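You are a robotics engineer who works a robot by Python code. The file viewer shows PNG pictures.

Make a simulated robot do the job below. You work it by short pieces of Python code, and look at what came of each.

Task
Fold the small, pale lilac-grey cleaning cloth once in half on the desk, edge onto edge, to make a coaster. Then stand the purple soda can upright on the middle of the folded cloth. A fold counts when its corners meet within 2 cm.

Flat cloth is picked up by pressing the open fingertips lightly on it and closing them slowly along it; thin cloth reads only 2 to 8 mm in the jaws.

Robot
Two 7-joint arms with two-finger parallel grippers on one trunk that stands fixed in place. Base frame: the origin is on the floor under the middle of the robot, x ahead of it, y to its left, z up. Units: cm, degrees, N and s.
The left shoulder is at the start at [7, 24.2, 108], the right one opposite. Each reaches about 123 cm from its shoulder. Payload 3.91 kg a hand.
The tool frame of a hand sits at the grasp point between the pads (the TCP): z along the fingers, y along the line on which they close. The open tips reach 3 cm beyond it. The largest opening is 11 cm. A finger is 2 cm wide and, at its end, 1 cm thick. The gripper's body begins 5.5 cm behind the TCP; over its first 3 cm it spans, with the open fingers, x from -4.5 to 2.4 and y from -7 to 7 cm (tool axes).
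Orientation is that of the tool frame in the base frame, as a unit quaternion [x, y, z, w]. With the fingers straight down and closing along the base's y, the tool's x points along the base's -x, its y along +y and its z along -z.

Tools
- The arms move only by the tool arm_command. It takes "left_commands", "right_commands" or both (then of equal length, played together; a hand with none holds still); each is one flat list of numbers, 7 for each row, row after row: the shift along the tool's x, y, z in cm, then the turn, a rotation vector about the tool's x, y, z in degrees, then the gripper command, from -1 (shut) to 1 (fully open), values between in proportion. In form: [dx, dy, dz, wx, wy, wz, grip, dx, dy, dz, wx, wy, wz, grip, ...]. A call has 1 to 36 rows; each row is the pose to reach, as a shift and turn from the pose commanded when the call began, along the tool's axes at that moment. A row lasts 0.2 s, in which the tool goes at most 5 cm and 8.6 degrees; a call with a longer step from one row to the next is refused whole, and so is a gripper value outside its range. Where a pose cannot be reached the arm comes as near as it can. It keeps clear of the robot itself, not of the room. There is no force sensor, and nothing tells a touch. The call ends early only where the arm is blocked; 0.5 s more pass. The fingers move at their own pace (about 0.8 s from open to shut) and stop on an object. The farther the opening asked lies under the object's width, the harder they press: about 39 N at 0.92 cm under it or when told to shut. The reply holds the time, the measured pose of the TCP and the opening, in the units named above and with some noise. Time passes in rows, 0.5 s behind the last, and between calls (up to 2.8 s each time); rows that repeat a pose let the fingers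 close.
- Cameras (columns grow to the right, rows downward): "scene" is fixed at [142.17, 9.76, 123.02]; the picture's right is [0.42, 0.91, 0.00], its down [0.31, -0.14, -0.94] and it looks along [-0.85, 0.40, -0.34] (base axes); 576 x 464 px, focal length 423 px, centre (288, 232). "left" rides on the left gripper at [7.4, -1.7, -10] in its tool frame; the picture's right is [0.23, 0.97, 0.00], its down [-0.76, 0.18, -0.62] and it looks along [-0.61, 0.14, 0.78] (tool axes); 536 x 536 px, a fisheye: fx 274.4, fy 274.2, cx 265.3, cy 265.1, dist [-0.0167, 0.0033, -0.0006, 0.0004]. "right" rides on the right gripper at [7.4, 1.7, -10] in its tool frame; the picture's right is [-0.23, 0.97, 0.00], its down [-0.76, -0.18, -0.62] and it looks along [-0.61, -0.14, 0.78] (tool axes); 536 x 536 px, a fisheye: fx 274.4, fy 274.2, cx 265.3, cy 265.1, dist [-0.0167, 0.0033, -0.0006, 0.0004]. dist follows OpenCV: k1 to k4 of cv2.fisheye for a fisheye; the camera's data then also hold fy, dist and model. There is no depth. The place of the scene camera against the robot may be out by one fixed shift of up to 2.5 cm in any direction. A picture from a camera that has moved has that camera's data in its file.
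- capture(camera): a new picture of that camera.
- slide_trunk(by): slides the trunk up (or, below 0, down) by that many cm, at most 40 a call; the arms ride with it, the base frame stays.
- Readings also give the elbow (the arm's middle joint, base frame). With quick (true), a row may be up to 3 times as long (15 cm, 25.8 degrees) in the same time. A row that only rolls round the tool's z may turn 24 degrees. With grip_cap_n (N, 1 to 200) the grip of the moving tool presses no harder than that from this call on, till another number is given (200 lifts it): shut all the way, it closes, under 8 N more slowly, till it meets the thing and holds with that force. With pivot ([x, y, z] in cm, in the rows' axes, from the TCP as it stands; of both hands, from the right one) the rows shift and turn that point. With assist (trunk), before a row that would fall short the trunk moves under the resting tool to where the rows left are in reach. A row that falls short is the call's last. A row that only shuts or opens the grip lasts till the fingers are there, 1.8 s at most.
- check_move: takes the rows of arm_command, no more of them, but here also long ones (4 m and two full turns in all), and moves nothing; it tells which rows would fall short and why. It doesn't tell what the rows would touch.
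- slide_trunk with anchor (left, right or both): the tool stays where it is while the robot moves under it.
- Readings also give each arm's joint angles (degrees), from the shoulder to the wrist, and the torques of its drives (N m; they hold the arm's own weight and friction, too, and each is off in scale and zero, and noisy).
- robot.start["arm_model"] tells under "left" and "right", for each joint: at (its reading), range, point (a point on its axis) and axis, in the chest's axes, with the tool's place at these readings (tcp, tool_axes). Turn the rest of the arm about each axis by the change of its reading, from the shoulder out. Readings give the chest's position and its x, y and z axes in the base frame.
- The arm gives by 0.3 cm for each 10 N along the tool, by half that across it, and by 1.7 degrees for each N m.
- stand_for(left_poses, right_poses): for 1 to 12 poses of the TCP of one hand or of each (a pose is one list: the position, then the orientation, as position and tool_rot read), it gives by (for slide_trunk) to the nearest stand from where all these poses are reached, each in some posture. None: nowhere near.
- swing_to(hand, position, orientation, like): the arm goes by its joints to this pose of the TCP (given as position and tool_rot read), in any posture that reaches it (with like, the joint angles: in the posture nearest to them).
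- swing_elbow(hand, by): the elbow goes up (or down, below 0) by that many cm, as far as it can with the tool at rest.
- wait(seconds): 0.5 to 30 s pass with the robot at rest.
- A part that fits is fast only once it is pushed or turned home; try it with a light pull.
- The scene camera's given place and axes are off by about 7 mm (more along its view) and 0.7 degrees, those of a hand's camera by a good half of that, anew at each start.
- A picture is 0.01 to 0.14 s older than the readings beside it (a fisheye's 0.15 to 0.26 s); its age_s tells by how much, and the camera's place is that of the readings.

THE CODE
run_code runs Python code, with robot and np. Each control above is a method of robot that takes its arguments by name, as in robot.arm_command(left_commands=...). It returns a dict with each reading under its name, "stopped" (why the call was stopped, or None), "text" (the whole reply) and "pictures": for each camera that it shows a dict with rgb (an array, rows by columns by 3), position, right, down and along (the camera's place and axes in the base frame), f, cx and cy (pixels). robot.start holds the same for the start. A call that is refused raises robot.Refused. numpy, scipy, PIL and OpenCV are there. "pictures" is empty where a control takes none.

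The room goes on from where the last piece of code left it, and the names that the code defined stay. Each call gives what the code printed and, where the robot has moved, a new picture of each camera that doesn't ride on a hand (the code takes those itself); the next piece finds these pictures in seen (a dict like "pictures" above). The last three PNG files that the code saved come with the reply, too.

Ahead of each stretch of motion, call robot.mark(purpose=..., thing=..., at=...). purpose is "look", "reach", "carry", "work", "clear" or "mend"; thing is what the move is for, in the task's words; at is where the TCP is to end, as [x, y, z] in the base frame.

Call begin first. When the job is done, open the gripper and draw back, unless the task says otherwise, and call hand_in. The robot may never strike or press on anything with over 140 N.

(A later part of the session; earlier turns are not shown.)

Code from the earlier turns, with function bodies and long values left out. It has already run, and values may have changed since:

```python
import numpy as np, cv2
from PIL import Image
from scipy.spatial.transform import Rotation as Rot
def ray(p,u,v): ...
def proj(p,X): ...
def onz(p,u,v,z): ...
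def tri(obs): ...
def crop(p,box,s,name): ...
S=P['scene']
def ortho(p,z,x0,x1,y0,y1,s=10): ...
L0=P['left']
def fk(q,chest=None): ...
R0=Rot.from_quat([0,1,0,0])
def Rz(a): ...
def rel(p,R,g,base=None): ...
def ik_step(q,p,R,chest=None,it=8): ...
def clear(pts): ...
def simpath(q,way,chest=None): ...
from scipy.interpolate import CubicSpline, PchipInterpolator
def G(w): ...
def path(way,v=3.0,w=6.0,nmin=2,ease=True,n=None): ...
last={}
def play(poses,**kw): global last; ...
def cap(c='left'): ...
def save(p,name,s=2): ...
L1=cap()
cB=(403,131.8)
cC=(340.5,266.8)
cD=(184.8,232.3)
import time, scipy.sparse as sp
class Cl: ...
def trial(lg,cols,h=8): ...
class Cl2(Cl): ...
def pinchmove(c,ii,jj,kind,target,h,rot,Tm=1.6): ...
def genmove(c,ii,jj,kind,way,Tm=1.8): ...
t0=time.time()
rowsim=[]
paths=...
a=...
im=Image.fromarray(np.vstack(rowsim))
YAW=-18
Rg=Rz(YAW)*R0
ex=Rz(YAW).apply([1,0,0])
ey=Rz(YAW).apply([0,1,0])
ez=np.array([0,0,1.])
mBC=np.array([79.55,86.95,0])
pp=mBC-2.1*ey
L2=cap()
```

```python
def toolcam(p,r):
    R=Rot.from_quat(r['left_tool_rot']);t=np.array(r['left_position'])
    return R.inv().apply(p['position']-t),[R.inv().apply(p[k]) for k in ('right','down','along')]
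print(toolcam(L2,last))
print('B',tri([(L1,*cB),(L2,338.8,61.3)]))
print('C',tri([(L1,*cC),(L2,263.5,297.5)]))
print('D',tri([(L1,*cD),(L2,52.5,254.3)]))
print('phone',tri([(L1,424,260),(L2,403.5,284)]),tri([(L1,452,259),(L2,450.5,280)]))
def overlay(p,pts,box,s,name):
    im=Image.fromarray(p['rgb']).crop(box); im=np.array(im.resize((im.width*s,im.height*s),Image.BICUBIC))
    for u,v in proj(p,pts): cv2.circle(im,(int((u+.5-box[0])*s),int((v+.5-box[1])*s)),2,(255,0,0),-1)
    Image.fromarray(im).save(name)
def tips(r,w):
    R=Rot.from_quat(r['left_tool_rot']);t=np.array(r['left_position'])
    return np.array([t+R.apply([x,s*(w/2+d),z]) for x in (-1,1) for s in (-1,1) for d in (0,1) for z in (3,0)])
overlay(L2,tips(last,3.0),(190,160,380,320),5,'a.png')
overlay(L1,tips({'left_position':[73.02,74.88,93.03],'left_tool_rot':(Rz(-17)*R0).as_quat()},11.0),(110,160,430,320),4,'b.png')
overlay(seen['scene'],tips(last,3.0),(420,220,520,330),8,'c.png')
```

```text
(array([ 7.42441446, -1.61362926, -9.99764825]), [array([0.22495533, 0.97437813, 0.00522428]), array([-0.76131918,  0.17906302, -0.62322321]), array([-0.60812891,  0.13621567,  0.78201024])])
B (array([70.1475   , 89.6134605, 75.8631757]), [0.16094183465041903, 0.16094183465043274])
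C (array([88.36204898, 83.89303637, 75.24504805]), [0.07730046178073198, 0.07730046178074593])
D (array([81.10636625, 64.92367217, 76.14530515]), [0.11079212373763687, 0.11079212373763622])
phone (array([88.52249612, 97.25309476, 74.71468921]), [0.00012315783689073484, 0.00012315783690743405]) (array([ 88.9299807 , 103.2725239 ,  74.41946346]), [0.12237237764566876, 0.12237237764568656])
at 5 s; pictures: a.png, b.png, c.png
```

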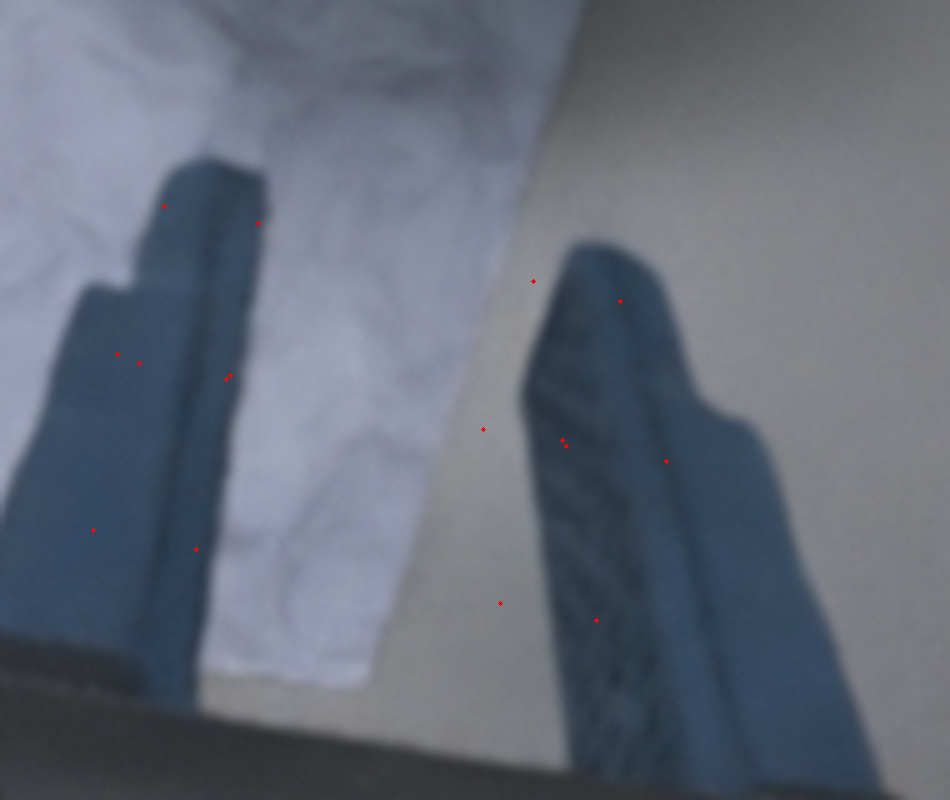

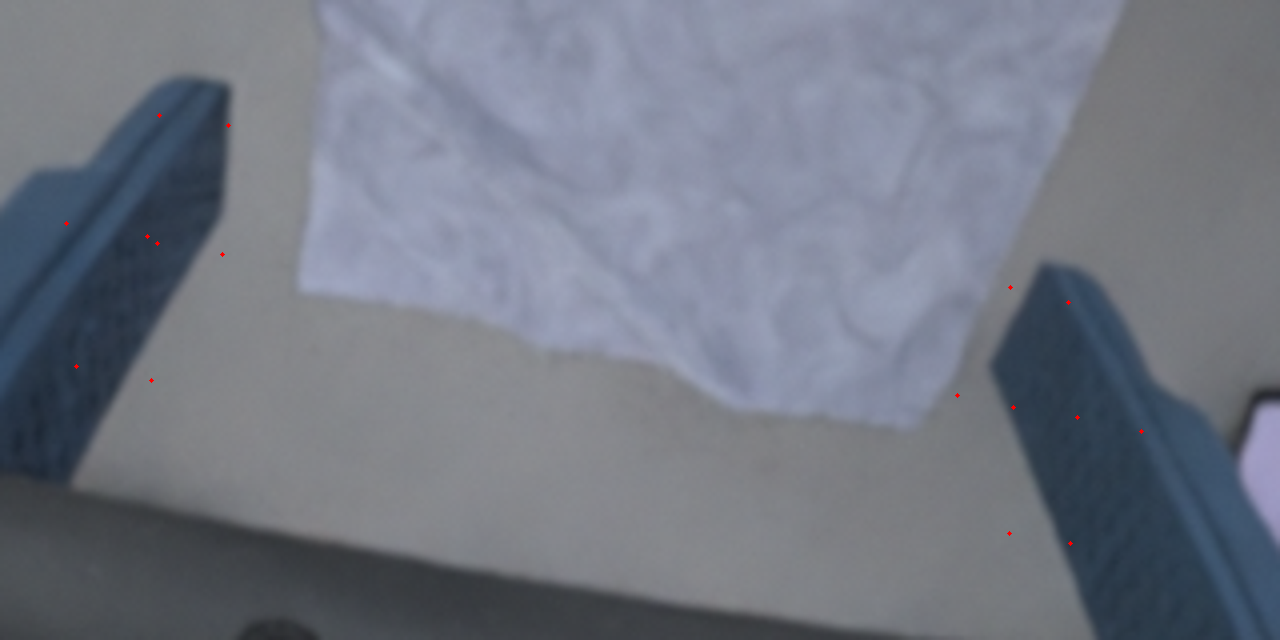

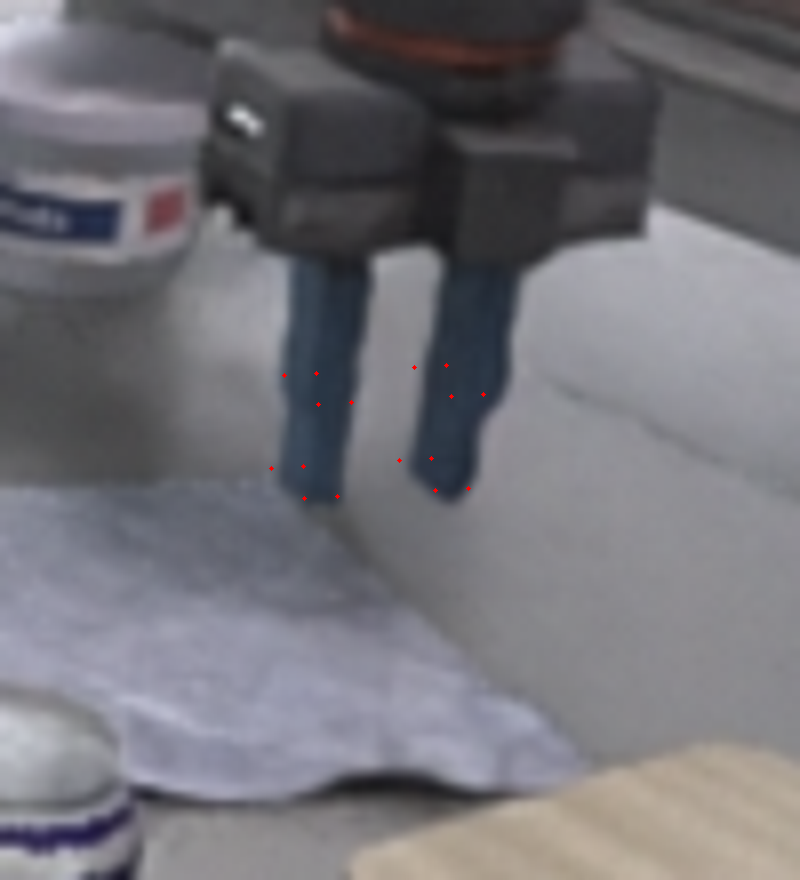

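```python
from scipy.optimize import least_squares
L2b=cap()
print(L2b['position'],L2['position'])
crop(L2b,(300,30,370,90),10,'a.png'); crop(L2b,(380,260,470,340),10,'b.png'); crop(L1,(400,240,480,310),10,'c.png')
cam0=np.array([7.4,-1.7,-10]); tc=toolcam(L2b,last); print(tc)
```

```text
[71.24 85.49 92.2 ] [71.24 85.49 92.2 ]
(array([ 7.42441446, -1.61362926, -9.99764825]), [array([0.22495533, 0.97437813, 0.00522428]), array([-0.76131918,  0.17906302, -0.62322321]), array([-0.60812891,  0.13621567,  0.78201024])])
at 5 s; pictures: a.png, b.png, c.png
```

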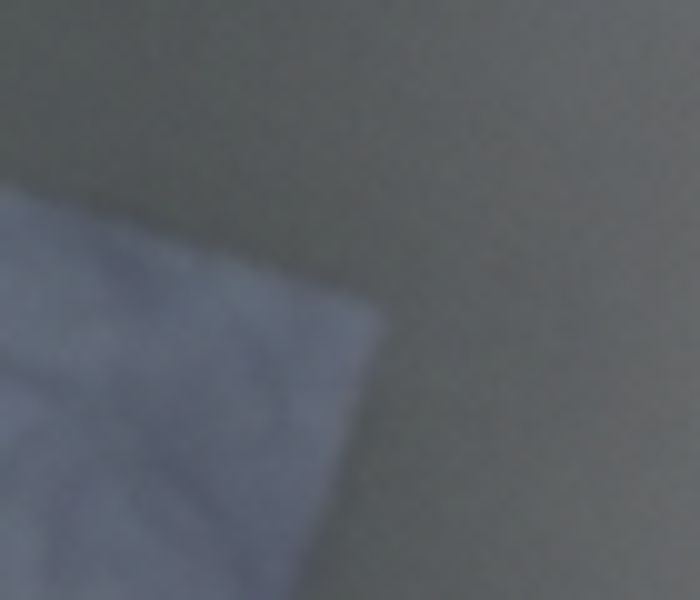

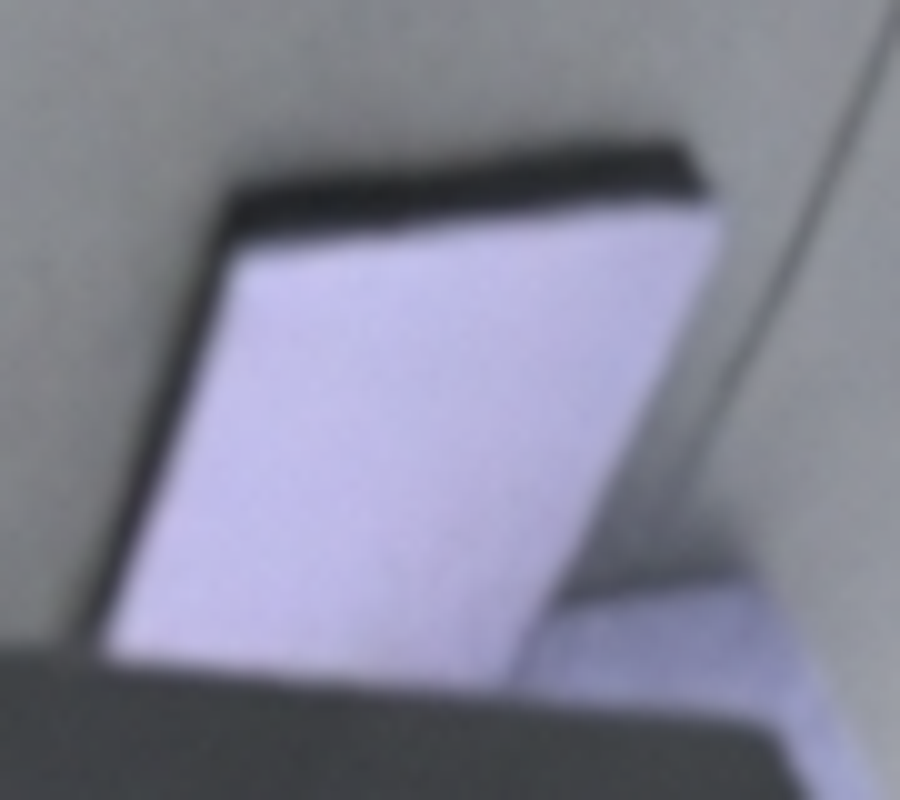

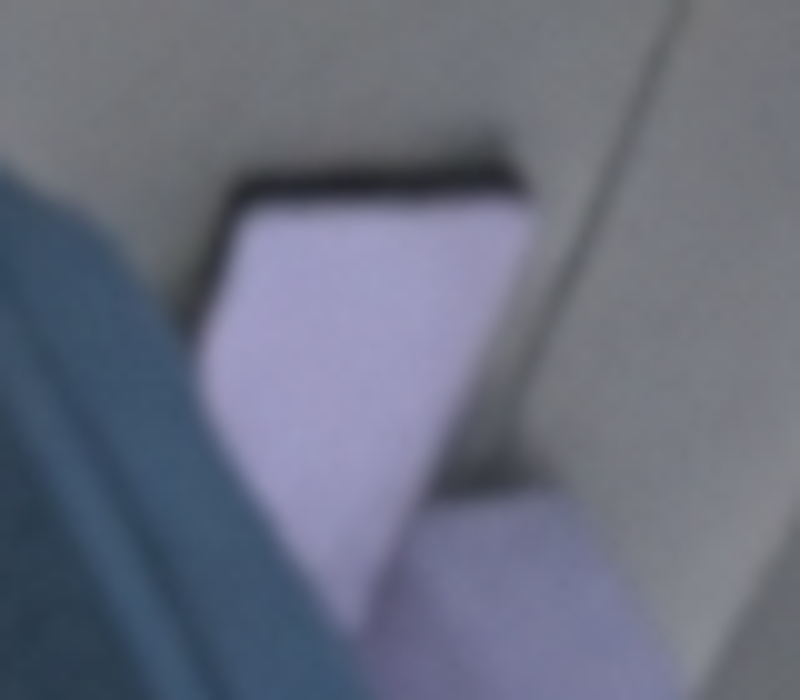

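```python
CB=np.array([[0.2268,0.9739,0.0],[-0.7626,0.1780,-0.6220],[-0.6057,0.1411,0.7830]]) # rows right, down, along in tool axes
u_,_,vt_=np.linalg.svd(CB);CB=u_@vt_
def corr(p,x):
    M=np.array([p['right'],p['down'],p['along']])
    q=dict(p);q['position']=p['position']+x[:3]@M
    M2=Rot.from_rotvec(np.radians(x[3:6])).as_matrix()@M
    q['right'],q['down'],q['along']=M2
    return q
Tc=dict(L2,position=cam0,right=CB[0],down=CB[1],along=CB[2])
tipobs=[(11,1,-1,167.25,181),(11,-1,-1,165,212.75),(11,1,1,370.25,225.25),(11,-1,1,357.25,250.75),(3,1,-1,242.9,194.9),(3,1,1,303.9,208.5),(3,-1,1,293.7,237.5)]
feat={'A':[(L0,313.4,239.3),(L1,205.3,72),(S,376.0,282.0)],'B':[(L1,402.8,131),(L2,338,60.3),(S,453.3,279.7)],'C':[(L1,340,266.8),(L2,263.5,296.7),(S,494,316.5)],'D':[(L1,184.3,232),(L2,52.2,254)],
'p1':[(L1,423.8,260.2),(L2,402.8,284.8),(S,532.7,302)],'p2':[(L1,453.3,259.3),(L2,451.8,280),(S,548.3,295.6)],'p3':[(L1,455.3,288),(L2,454.5,316.8)]}
names=list(feat);X0=np.concatenate([tri(feat[n])[0] for n in names])
lines=[(L0,131,150,0),(L0,148,20,0),(L1,20,180,0),(L1,50,250,0),(L1,468.3,240,1),(L1,456,271,1),(L2,469.5,260,1),(L2,452.5,299,1)]
def res(x):
    r=list(x[:3]/0.4)+list(x[3:6]/0.4)+list(x[6:9]/1.2)+list(x[9:12]/0.5)+[x[12]/0.3,(x[13]-1)/0.1,x[14]/0.1]
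    t=corr(Tc,x[:6])
    for w,sx,sy,u,v in tipobs: r+=list((proj(t,[sx*x[13],sy*(w/2+x[12]),3+x[14]])[0]-[u,v])/1.0)
    for i,n in enumerate(names):
        for p,u,v in feat[n]:
            q=corr(p,x[6:12] if p is S else x[:6]); r+=list((proj(q,x[15+3*i:18+3*i])[0]-[u,v])/(0.8 if p is S else 1.2))
    return np.array(r)
sol=least_squares(res,np.r_[np.zeros(13),1,0,X0]);x=sol.x
print(x[:15].round(2));print(res(x)[15:].round(1))
for i,n in enumerate(names):print(n,x[15+3*i:18+3*i].round(2))
XL=x[:6].copy();XS=x[6:12].copy()
for z in (74.5,75,75.5): print(z,[onz(corr(p,XL),u,v,z)[1].round(2) for p,u,v,k in lines[:4]])
Image.fromarray(np.hstack([ortho(corr(p,XL),75.1,58,95,60,108,18) for p in (L1,L2)])).save('a.png')
```

```text
[-0.28  0.5   0.55 -0.31 -0.17  0.17 -0.17 -0.26 -0.93 -0.05  0.22  0.12
  0.13  0.94 -0.  ]
[-0.   0.5  0.3  0.  -0.3 -0.  -0.2  0.6 -0.2 -0.2  0.2 -0.4  0.2 -0.2
 -0.6  1.   0.4 -0.6 -0.6  0.4  0.1 -1.5 -0.   1.  -0.2 -0.7  0.2 -1.
 -0.6  0.2  0.9 -0.2 -0.1 -0.5  0.1  0.4  0.2 -0.1 -0.1  0.1 -0.1  0.1
  0.7 -0.4 -0.2  0.4 -0.2  0.4  0.4  0.1 -0.3 -0. ]
A [64.37 69.65 75.39]
B [70.59 89.55 74.99]
C [88.57 83.59 75.28]
D [81.72 64.61 75.92]
p1 [88.11 96.19 75.62]
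p2 [ 87.94 101.66  75.91]
p3 [ 95.52 106.3   74.6 ]
74.5 [np.float64(39.92), np.float64(39.85), np.float64(39.42), np.float64(39.46)]
75 [np.float64(40.15), np.float64(40.08), np.float64(40.05), np.float64(40.09)]
75.5 [np.float64(40.39), np.float64(40.32), np.float64(40.68), np.float64(40.72)]
at 5 s; pictures: a.png
```

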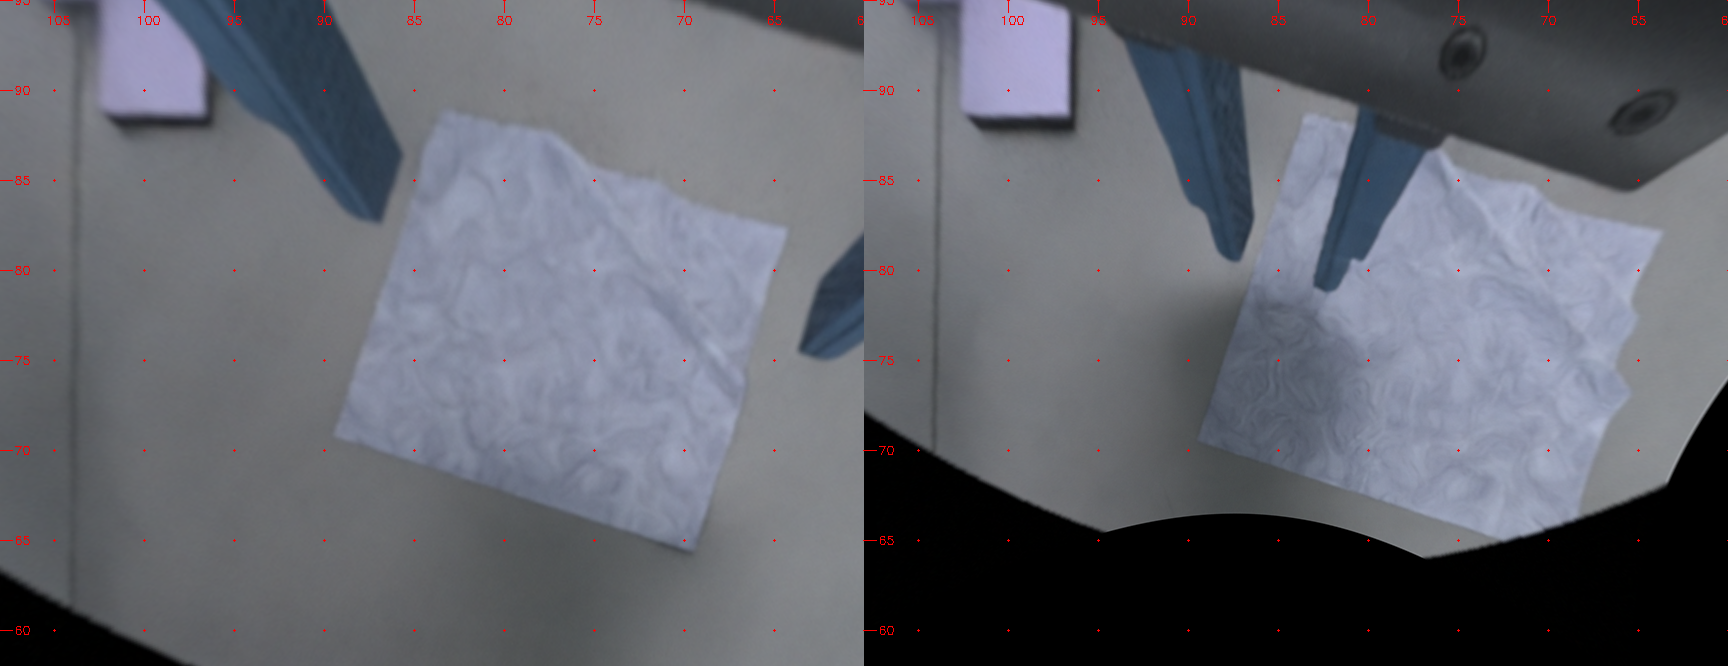

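```python
def capL():
    return corr(cap('left'),XL)
mBC=np.array([79.6,86.55,0]); pp=mBC-2.2*ey
ps=[(pp+ez*z,Rg,G(3.0)) for z in (81.2,80.0,79.1,78.5,78.15,77.95)]
r=play(ps)
L3=capL(); save(L3,'a.png')
crop(cap('scene'),(360,230,540,350),5,'b.png')
```

```text
stopped None t 6.8 pos [78.75, 84.29, 78.21] err [-0.17 -0.17  0.26] rot err [0.2 0.1 0.1] w 3.0
 elbow [34.32, 69.52, 119.46] q [-61.3, 121.3, 23.3, 61.9, 125.6, -62.6, -32.3] tau [34.94, 21.6, 12.54, -7.38, 0.21, 0.15, 0.16] chest [1.1, 0.55, 107.86]
at 7 s; pictures: scene, a.png, b.png
```

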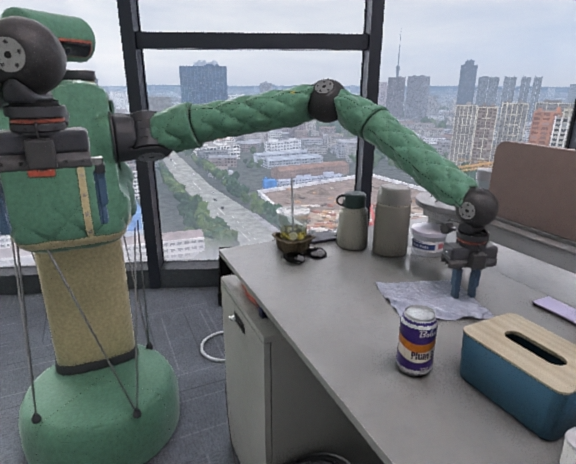

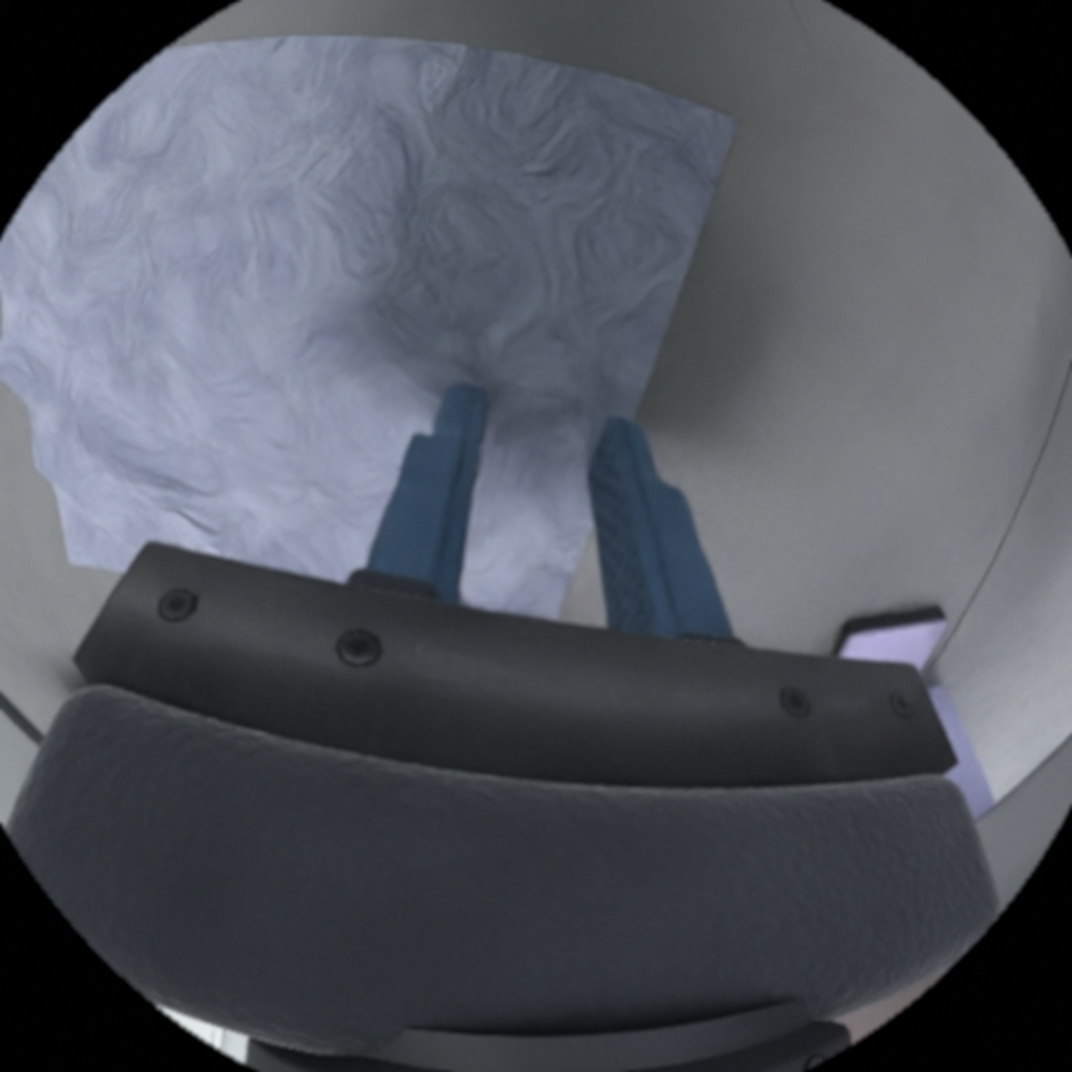

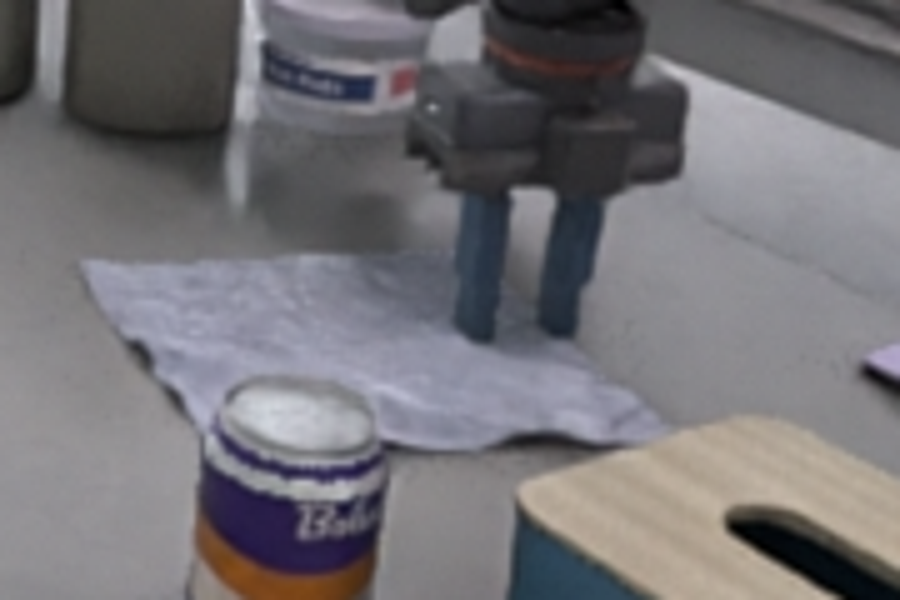

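```python
r=play([(pp+ez*77.75,Rg,G(3.0))])
def jac(q,chest):
    J=np.zeros((3,7));t,A,_=fk(q,chest)
    for i in range(7):
        d=np.array(q,float);d[i]+=0.01;J[:,i]=(fk(d,chest)[0]-t)/np.radians(0.01)/100
    return J
print('torque per N up',(-jac(r['left_joint angles'],r['chest position'])[2]).round(2))
```

```text
stopped None t 7.4 pos [78.84, 84.46, 78.06] err [-0.08  0.    0.31] rot err [0.2 0.1 0.1] w 3.0
 elbow [34.45, 69.75, 118.84] q [-61.6, 121.4, 23.4, 61.7, 125.7, -62.6, -32.3] tau [32.97, 21.64, 12.05, -6.12, 0.19, 0.2, 0.15] chest [1.09, 0.54, 107.87]
torque per N up [-0.71 -0.28 -0.33  0.28  0.   -0.   -0.  ]
at 7 s; pictures: scene
```

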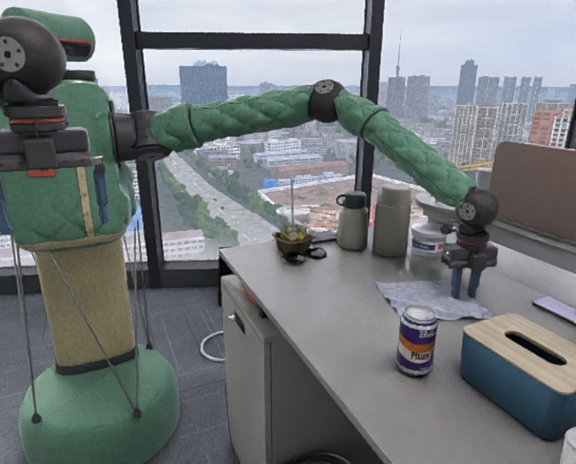

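```python
robot.mark(purpose='work',thing='cleaning cloth',at=[float(pp[0]),float(pp[1]),77.8])
r=play([(pp+ez*77.72,Rg,G(w)) for w in (2.6,2.2,1.8,1.4,1.0,0.55,0.0,0.0)])
L4=capL(); save(L4,'a.png')
crop(cap('scene'),(360,230,540,350),5,'b.png')
```

```text
stopped None t 10.6 pos [78.84, 84.46, 78.06] err [-0.08  0.    0.34] rot err [-0.1  0.2 -0.1] w 0.21
 elbow [34.38, 69.69, 118.9] q [-61.8, 121.3, 23.7, 61.5, 125.9, -62.8, -32.8] tau [33.28, 19.91, 11.62, -6.8, 0.08, 0.28, 0.11] chest [1.07, 0.52, 107.87]
at 11 s; pictures: scene, a.png, b.png
```

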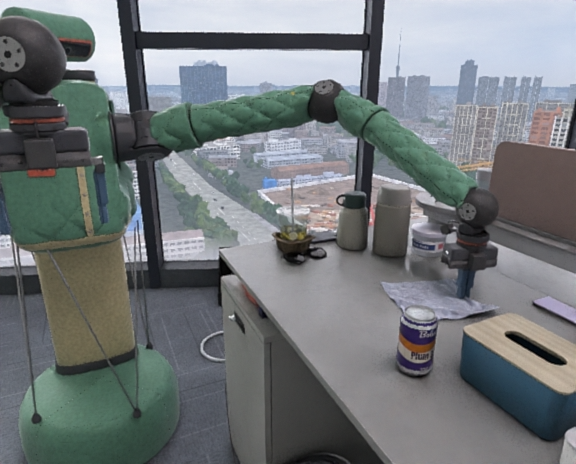

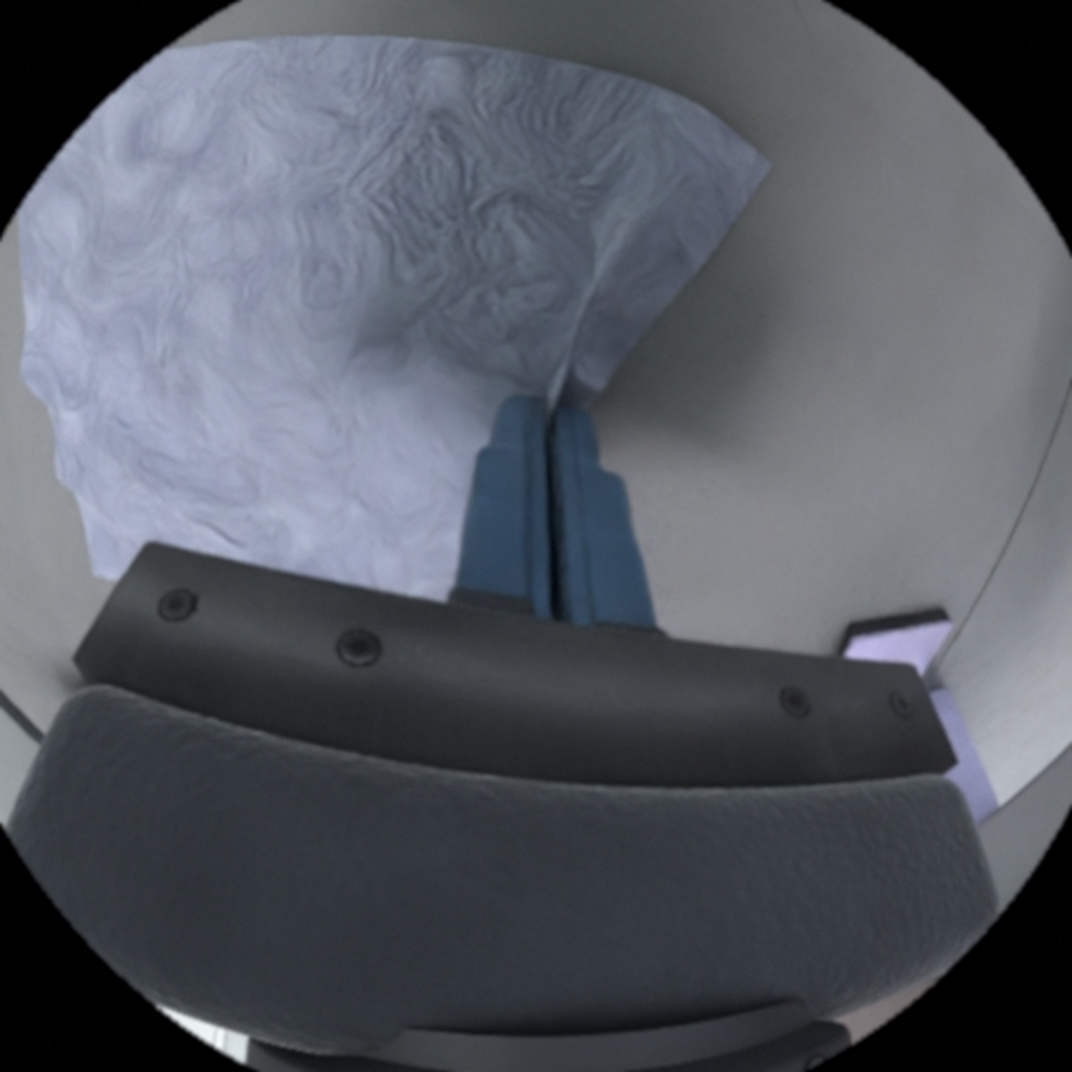

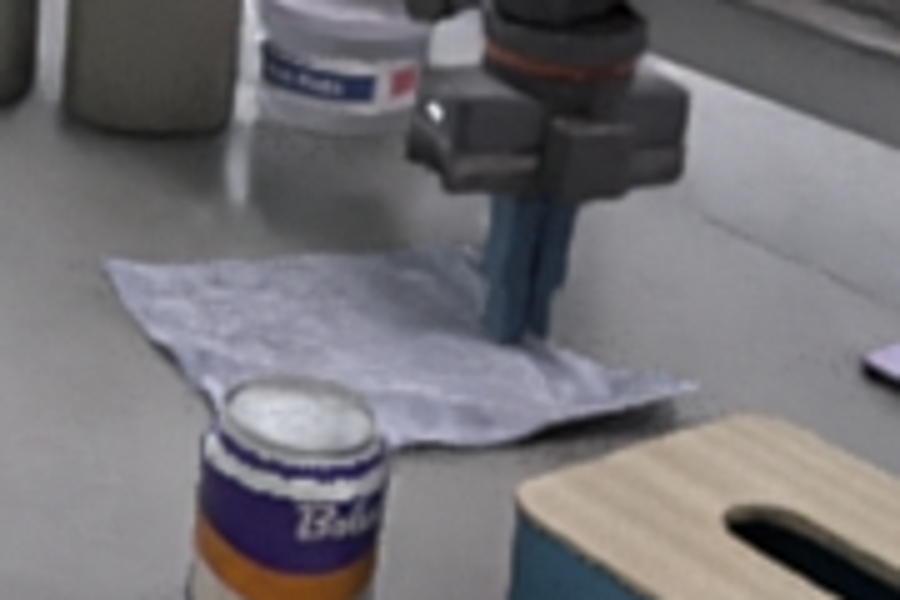

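```python
def capS():
    return corr(cap('scene'),XS)
S4=capS()
def sc(u,v): return (360+u/5-.5,230+v/5-.5)
print('B',tri([(L4,385,81.5),(S4,*sc(490,262))]),onz(L4,385,81.5,75.1))
print('C',onz(S4,*sc(700,385),75.1),onz(S4,*sc(700,385),76.5))
print('A',onz(S4,*sc(104,260),75.4)); print('D',onz(L4,46,287,75.9))
def toc(X): 
    X=np.array(X,float); return np.array([(X-[64.37,69.65,0])@ex,(X-[64.37,69.65,0])@ey,X[2]-75]).round(2)
for n,X in dict(A=onz(S4,*sc(104,260),75.4),D=onz(L4,46,287,75.9),B=onz(L4,385,81.5,75.1),pin=last['left_position'],D0=[81.72,64.61,75.9],B0=[70.59,89.55,75],C0=[88.57,83.59,75.2]).items():print(n,toc(X))
Image.fromarray(ortho(L4,75.1,58,95,60,100,22)).save('a.png')
crop(S4,(430,260,520,330),10,'b.png')
```

```text
B (array([71.72244017, 90.3339398 , 74.60207201]), [0.25922437090770717, 0.2592243709076912]) [71.88953591 90.34100062 75.1       ]
C [85.75240612 88.42311704 75.1       ] [87.40035721 86.13736557 76.5       ]
A [64.508887   71.00817612 75.4       ]
D [82.29050714 66.33211934 75.9       ]
A [-0.29  1.33  0.4 ]
D [18.07  2.38  0.9 ]
B [ 0.76 22.    0.1 ]
pin [ 9.19 18.56  3.06]
D0 [18.06  0.57  0.9 ]
B0 [-0.23 20.85  0.  ]
C0 [18.71 20.74  0.2 ]
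at 11 s; pictures: a.png, b.png
```

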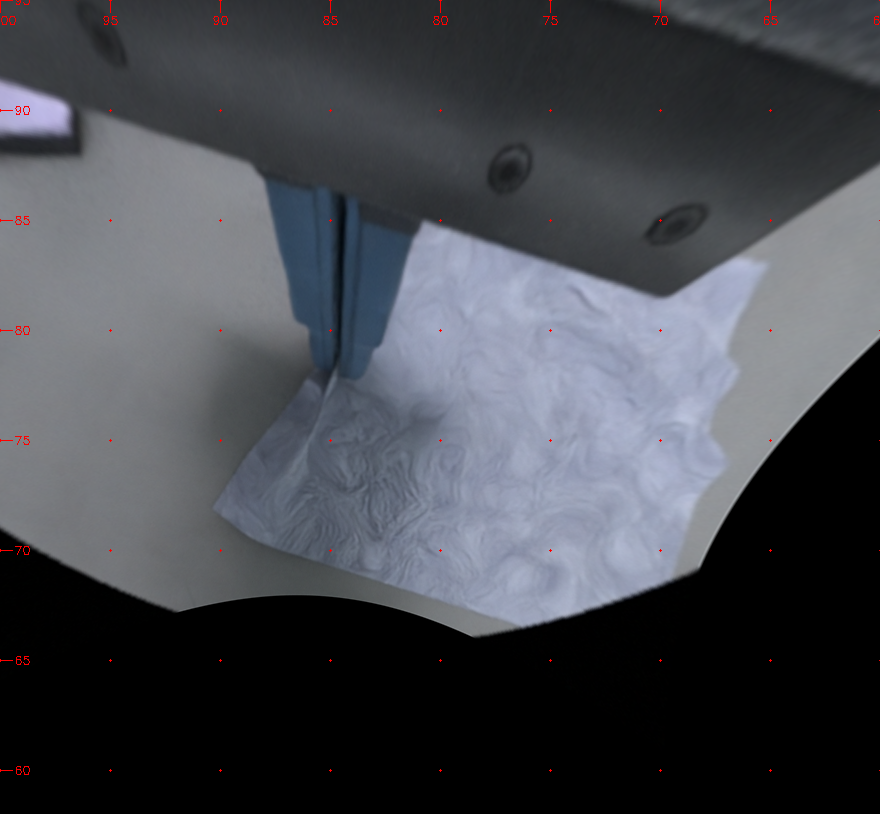

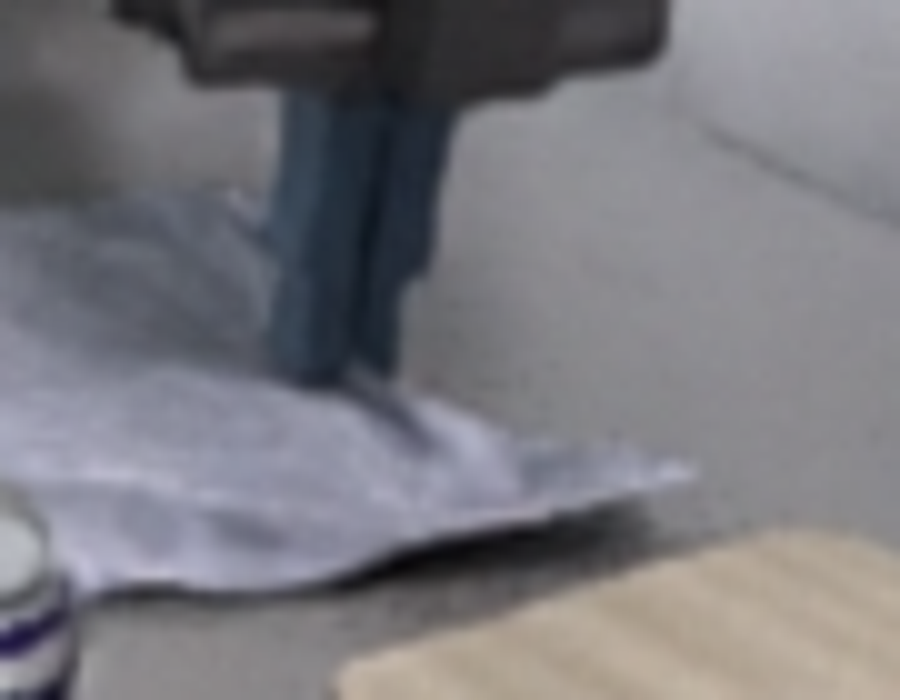

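```python
O=np.array([64.37,69.65,75.0])
def tp(x,y,h,tilt=0,g=-1,yaw=0):
    R=Rz(yaw)*Rg*Rot.from_euler('x',-tilt,degrees=True)
    return (O+x*ex+y*ey+h*ez-R.apply([0,0,3]),R,g)
def look(n=''):
    L=capL();Sx=capS();save(L,'a.png');crop(Sx,(350,230,530,350),6,'b.png');return L,Sx
def orthoc(p,h=0.3,x0=-8,x1=27,y0=-8,y1=27,s=25):
    xs=np.arange(x0,x1,1/s);ys=np.arange(y1,y0,-1/s)
    X,Y=np.meshgrid(xs,ys)
    W=O+X.reshape(-1,1)*ex+Y.reshape(-1,1)*ey+h*ez
    uv=proj(p,W).astype(np.float32)
    im=np.ascontiguousarray(cv2.remap(p['rgb'],uv[:,0].reshape(X.shape),uv[:,1].reshape(X.shape),cv2.INTER_CUBIC))
    for x in range(int(np.ceil(x0/5)*5),int(x1)+1,5):
        cv2.putText(im,str(x),(int((x-x0)*s)-6,14),0,0.45,(255,0,0),1)
        for y in range(int(np.ceil(y0/5)*5),int(y1)+1,5):
            cv2.circle(im,(int((x-x0)*s),int((y1-y)*s)),2,(255,0,0),-1)
            cv2.putText(im,str(y),(2,int((y1-y)*s)+4),0,0.45,(255,0,0),1)
    return im
e=tp(9.2,5.4,1,30)[0]
robot.mark(purpose='work',thing='cleaning cloth',at=[float(k) for k in e])
r=play(path([tp(9.2,17.9,1.8,3),tp(9.2,15.5,3.6,10)],v=1.2,w=4))
L5,S5=look()
```

```text
stopped None t 12.5 pos [77.6, 80.94, 81.8] err [-0.15 -0.11  0.25] rot err [-0. -0. -0.] w 0.21
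 elbow [31.65, 69.85, 124.27] q [-49.3, 121.6, 14.8, 75.2, 112.2, -56.7, -17.8] tau [32.52, 28.22, 14.44, -7.38, 0.01, 0.17, 0.22] chest [1.07, 0.55, 107.87]
at 13 s; pictures: scene, a.png, b.png
```

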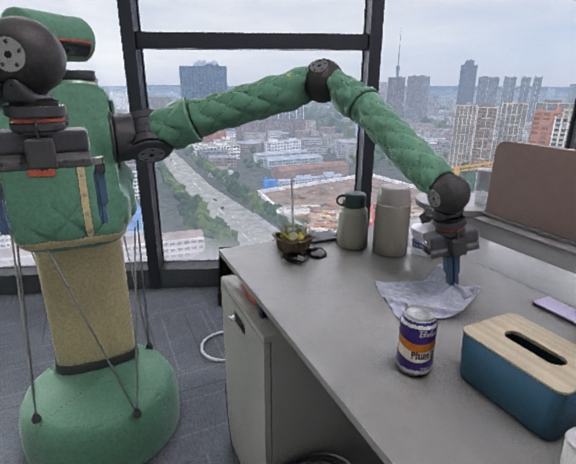

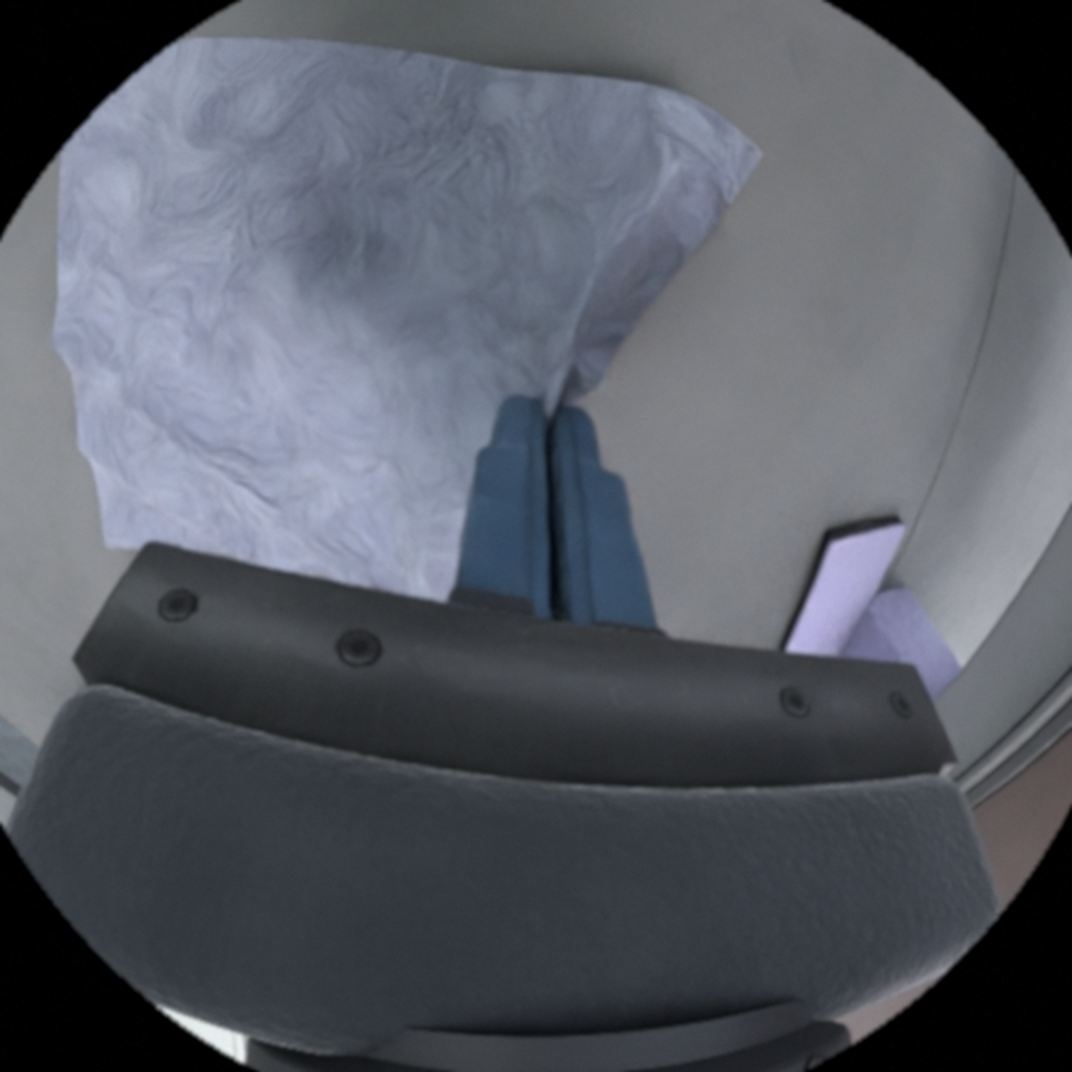

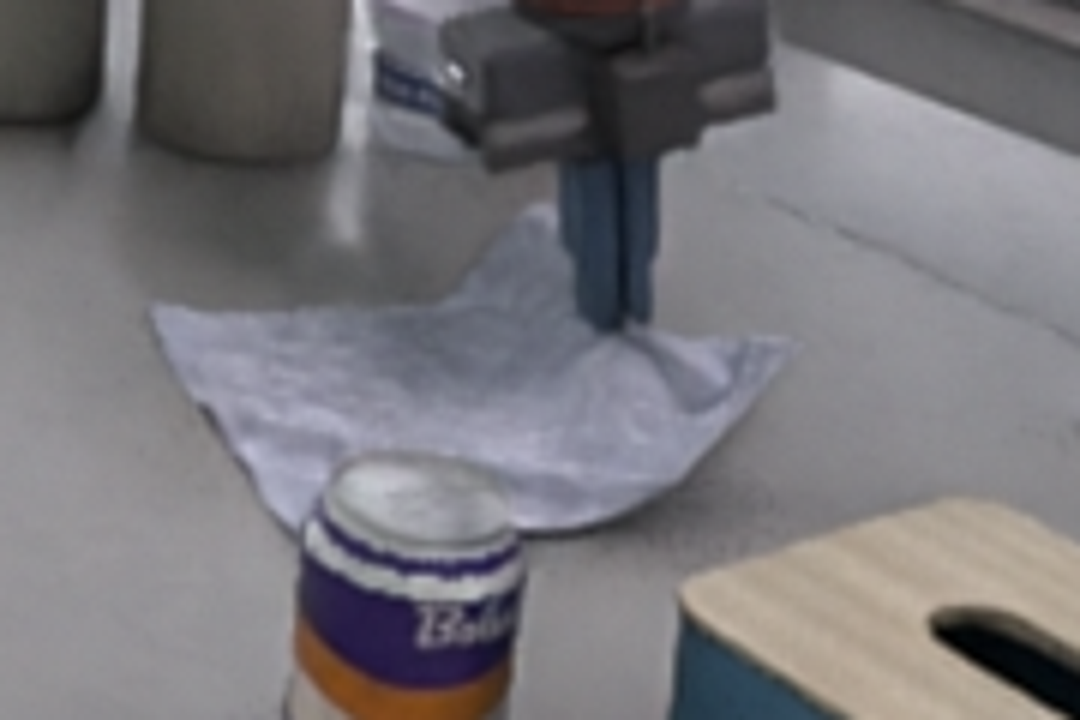

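```python
r=play(path([tp(9.2,13.2,5.7,17),tp(9.2,9.5,6.8,26)],v=1.3,w=4))
L6,S6=look()
def s6(u,v): return (350+u/6-.5,230+v/6-.5)
Image.fromarray(orthoc(L6,0.3)).save('c.png')
```

```text
stopped None t 15.2 pos [75.36, 74.59, 84.72] err [-0.29 -0.    0.22] rot err [-0.3 -0.1  0. ] w 0.21
 elbow [31.19, 66.13, 132.07] q [-38.8, 128.9, 2.2, 92.3, 92.3, -49.6, 8.2] tau [31.84, 30.26, 13.59, -7.82, -0.14, 0.03, -0.01] chest [1.05, 0.38, 107.91]
at 16 s; pictures: scene, a.png, b.png, c.png
```

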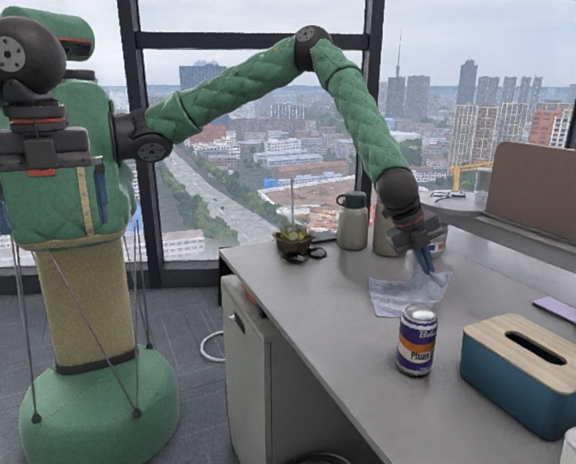

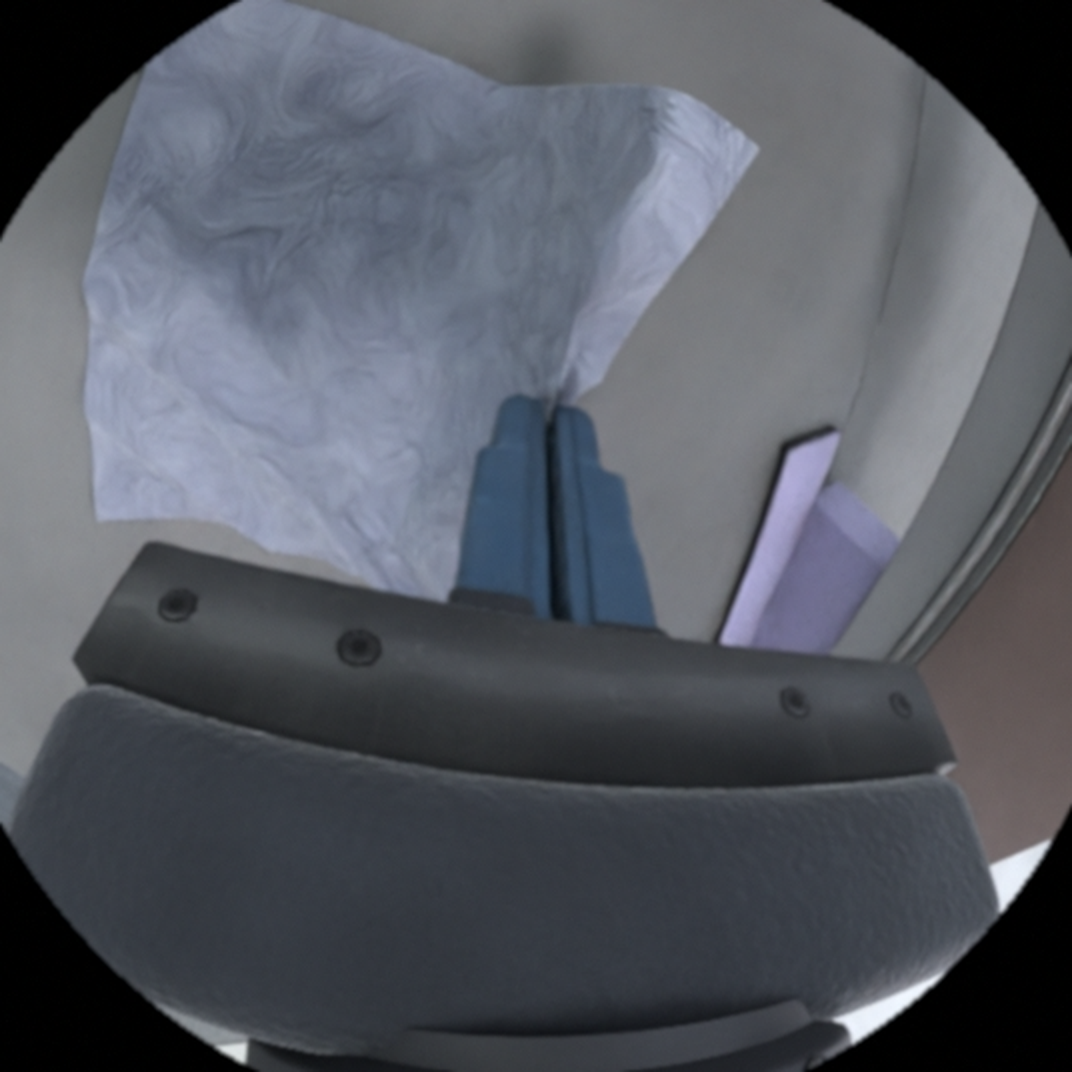

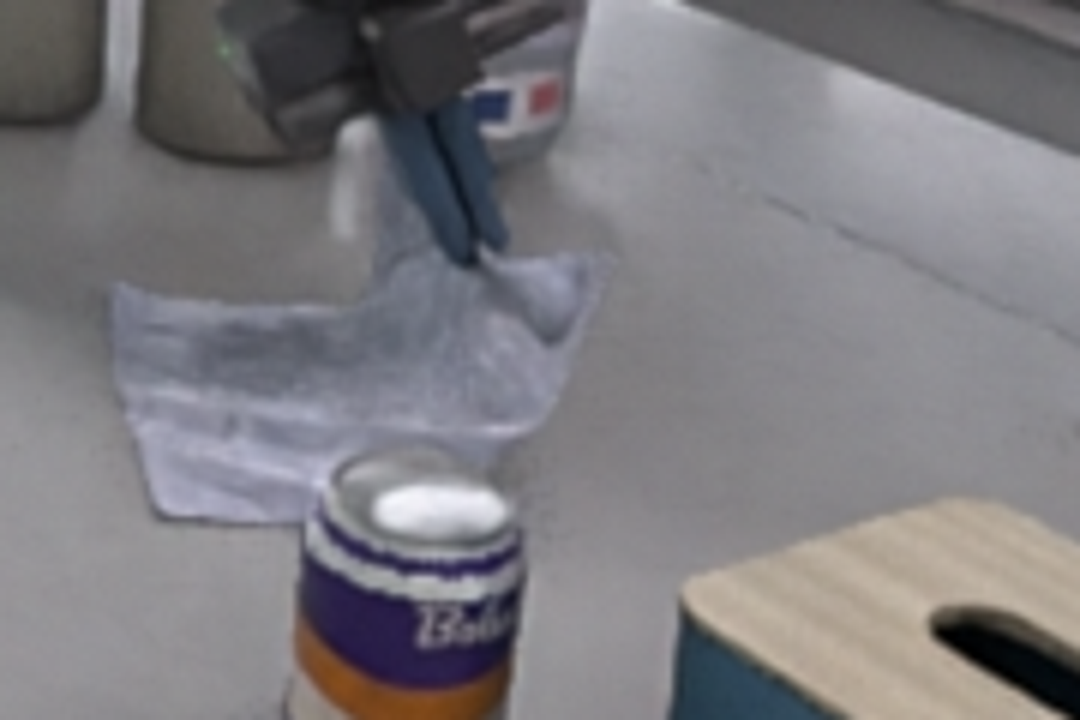

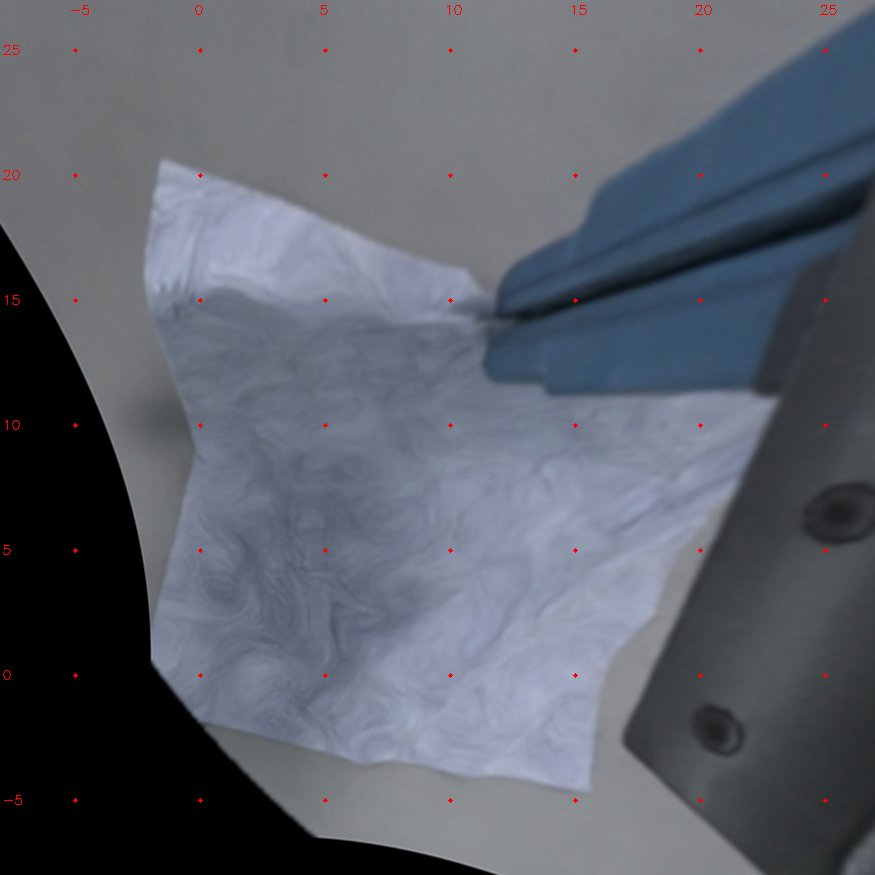

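```python
def tt(obs):
    X,e=tri(obs);return toc(X),np.round(e,2)
print('D',tt([(L6,48.3,260),(S6,*s6(155,517))]))
print('B',tt([(L6,379.5,74.5),(S6,*s6(365,118))]))
print('kink',tt([(L6,248,43),(S6,*s6(362,303))]))
print('A',[toc(onz(S6,*s6(114,284),z)) for z in (75.4,76,76.5,77)])
print('C',[toc(onz(S6,*s6(612,258),z)) for z in (80,81,82,83,84)])
print('L5 D',toc(onz(L5,52,273,75.9)),'B',tt([(L5,381,77),(S5,*s6(550,200))]))
crop(S6,(360,240,470,325),10,'a.png')
```

```text
D (array([15.52, -4.8 ,  0.26]), array([0.17, 0.17]))
B (array([ 0.88,  8.63, 10.23]), array([1.09, 1.09]))
kink (array([-0.03,  8.88,  0.49]), array([0.14, 0.14]))
A [array([-3.27, -0.85,  0.4 ]), array([-2.06, -1.25,  1.  ]), array([-1.06, -1.59,  1.5 ]), array([-0.06, -1.93,  2.  ])]
C [array([ 5.91, 16.62,  5.  ]), array([ 7.91, 15.48,  6.  ]), array([ 9.92, 14.34,  7.  ]), array([11.92, 13.19,  8.  ]), array([13.93, 12.05,  9.  ])]
L5 D [17.4  -0.31  0.9 ] B (array([ 0.52, 17.17,  5.4 ]), array([0.63, 0.63]))
at 16 s; pictures: a.png
```

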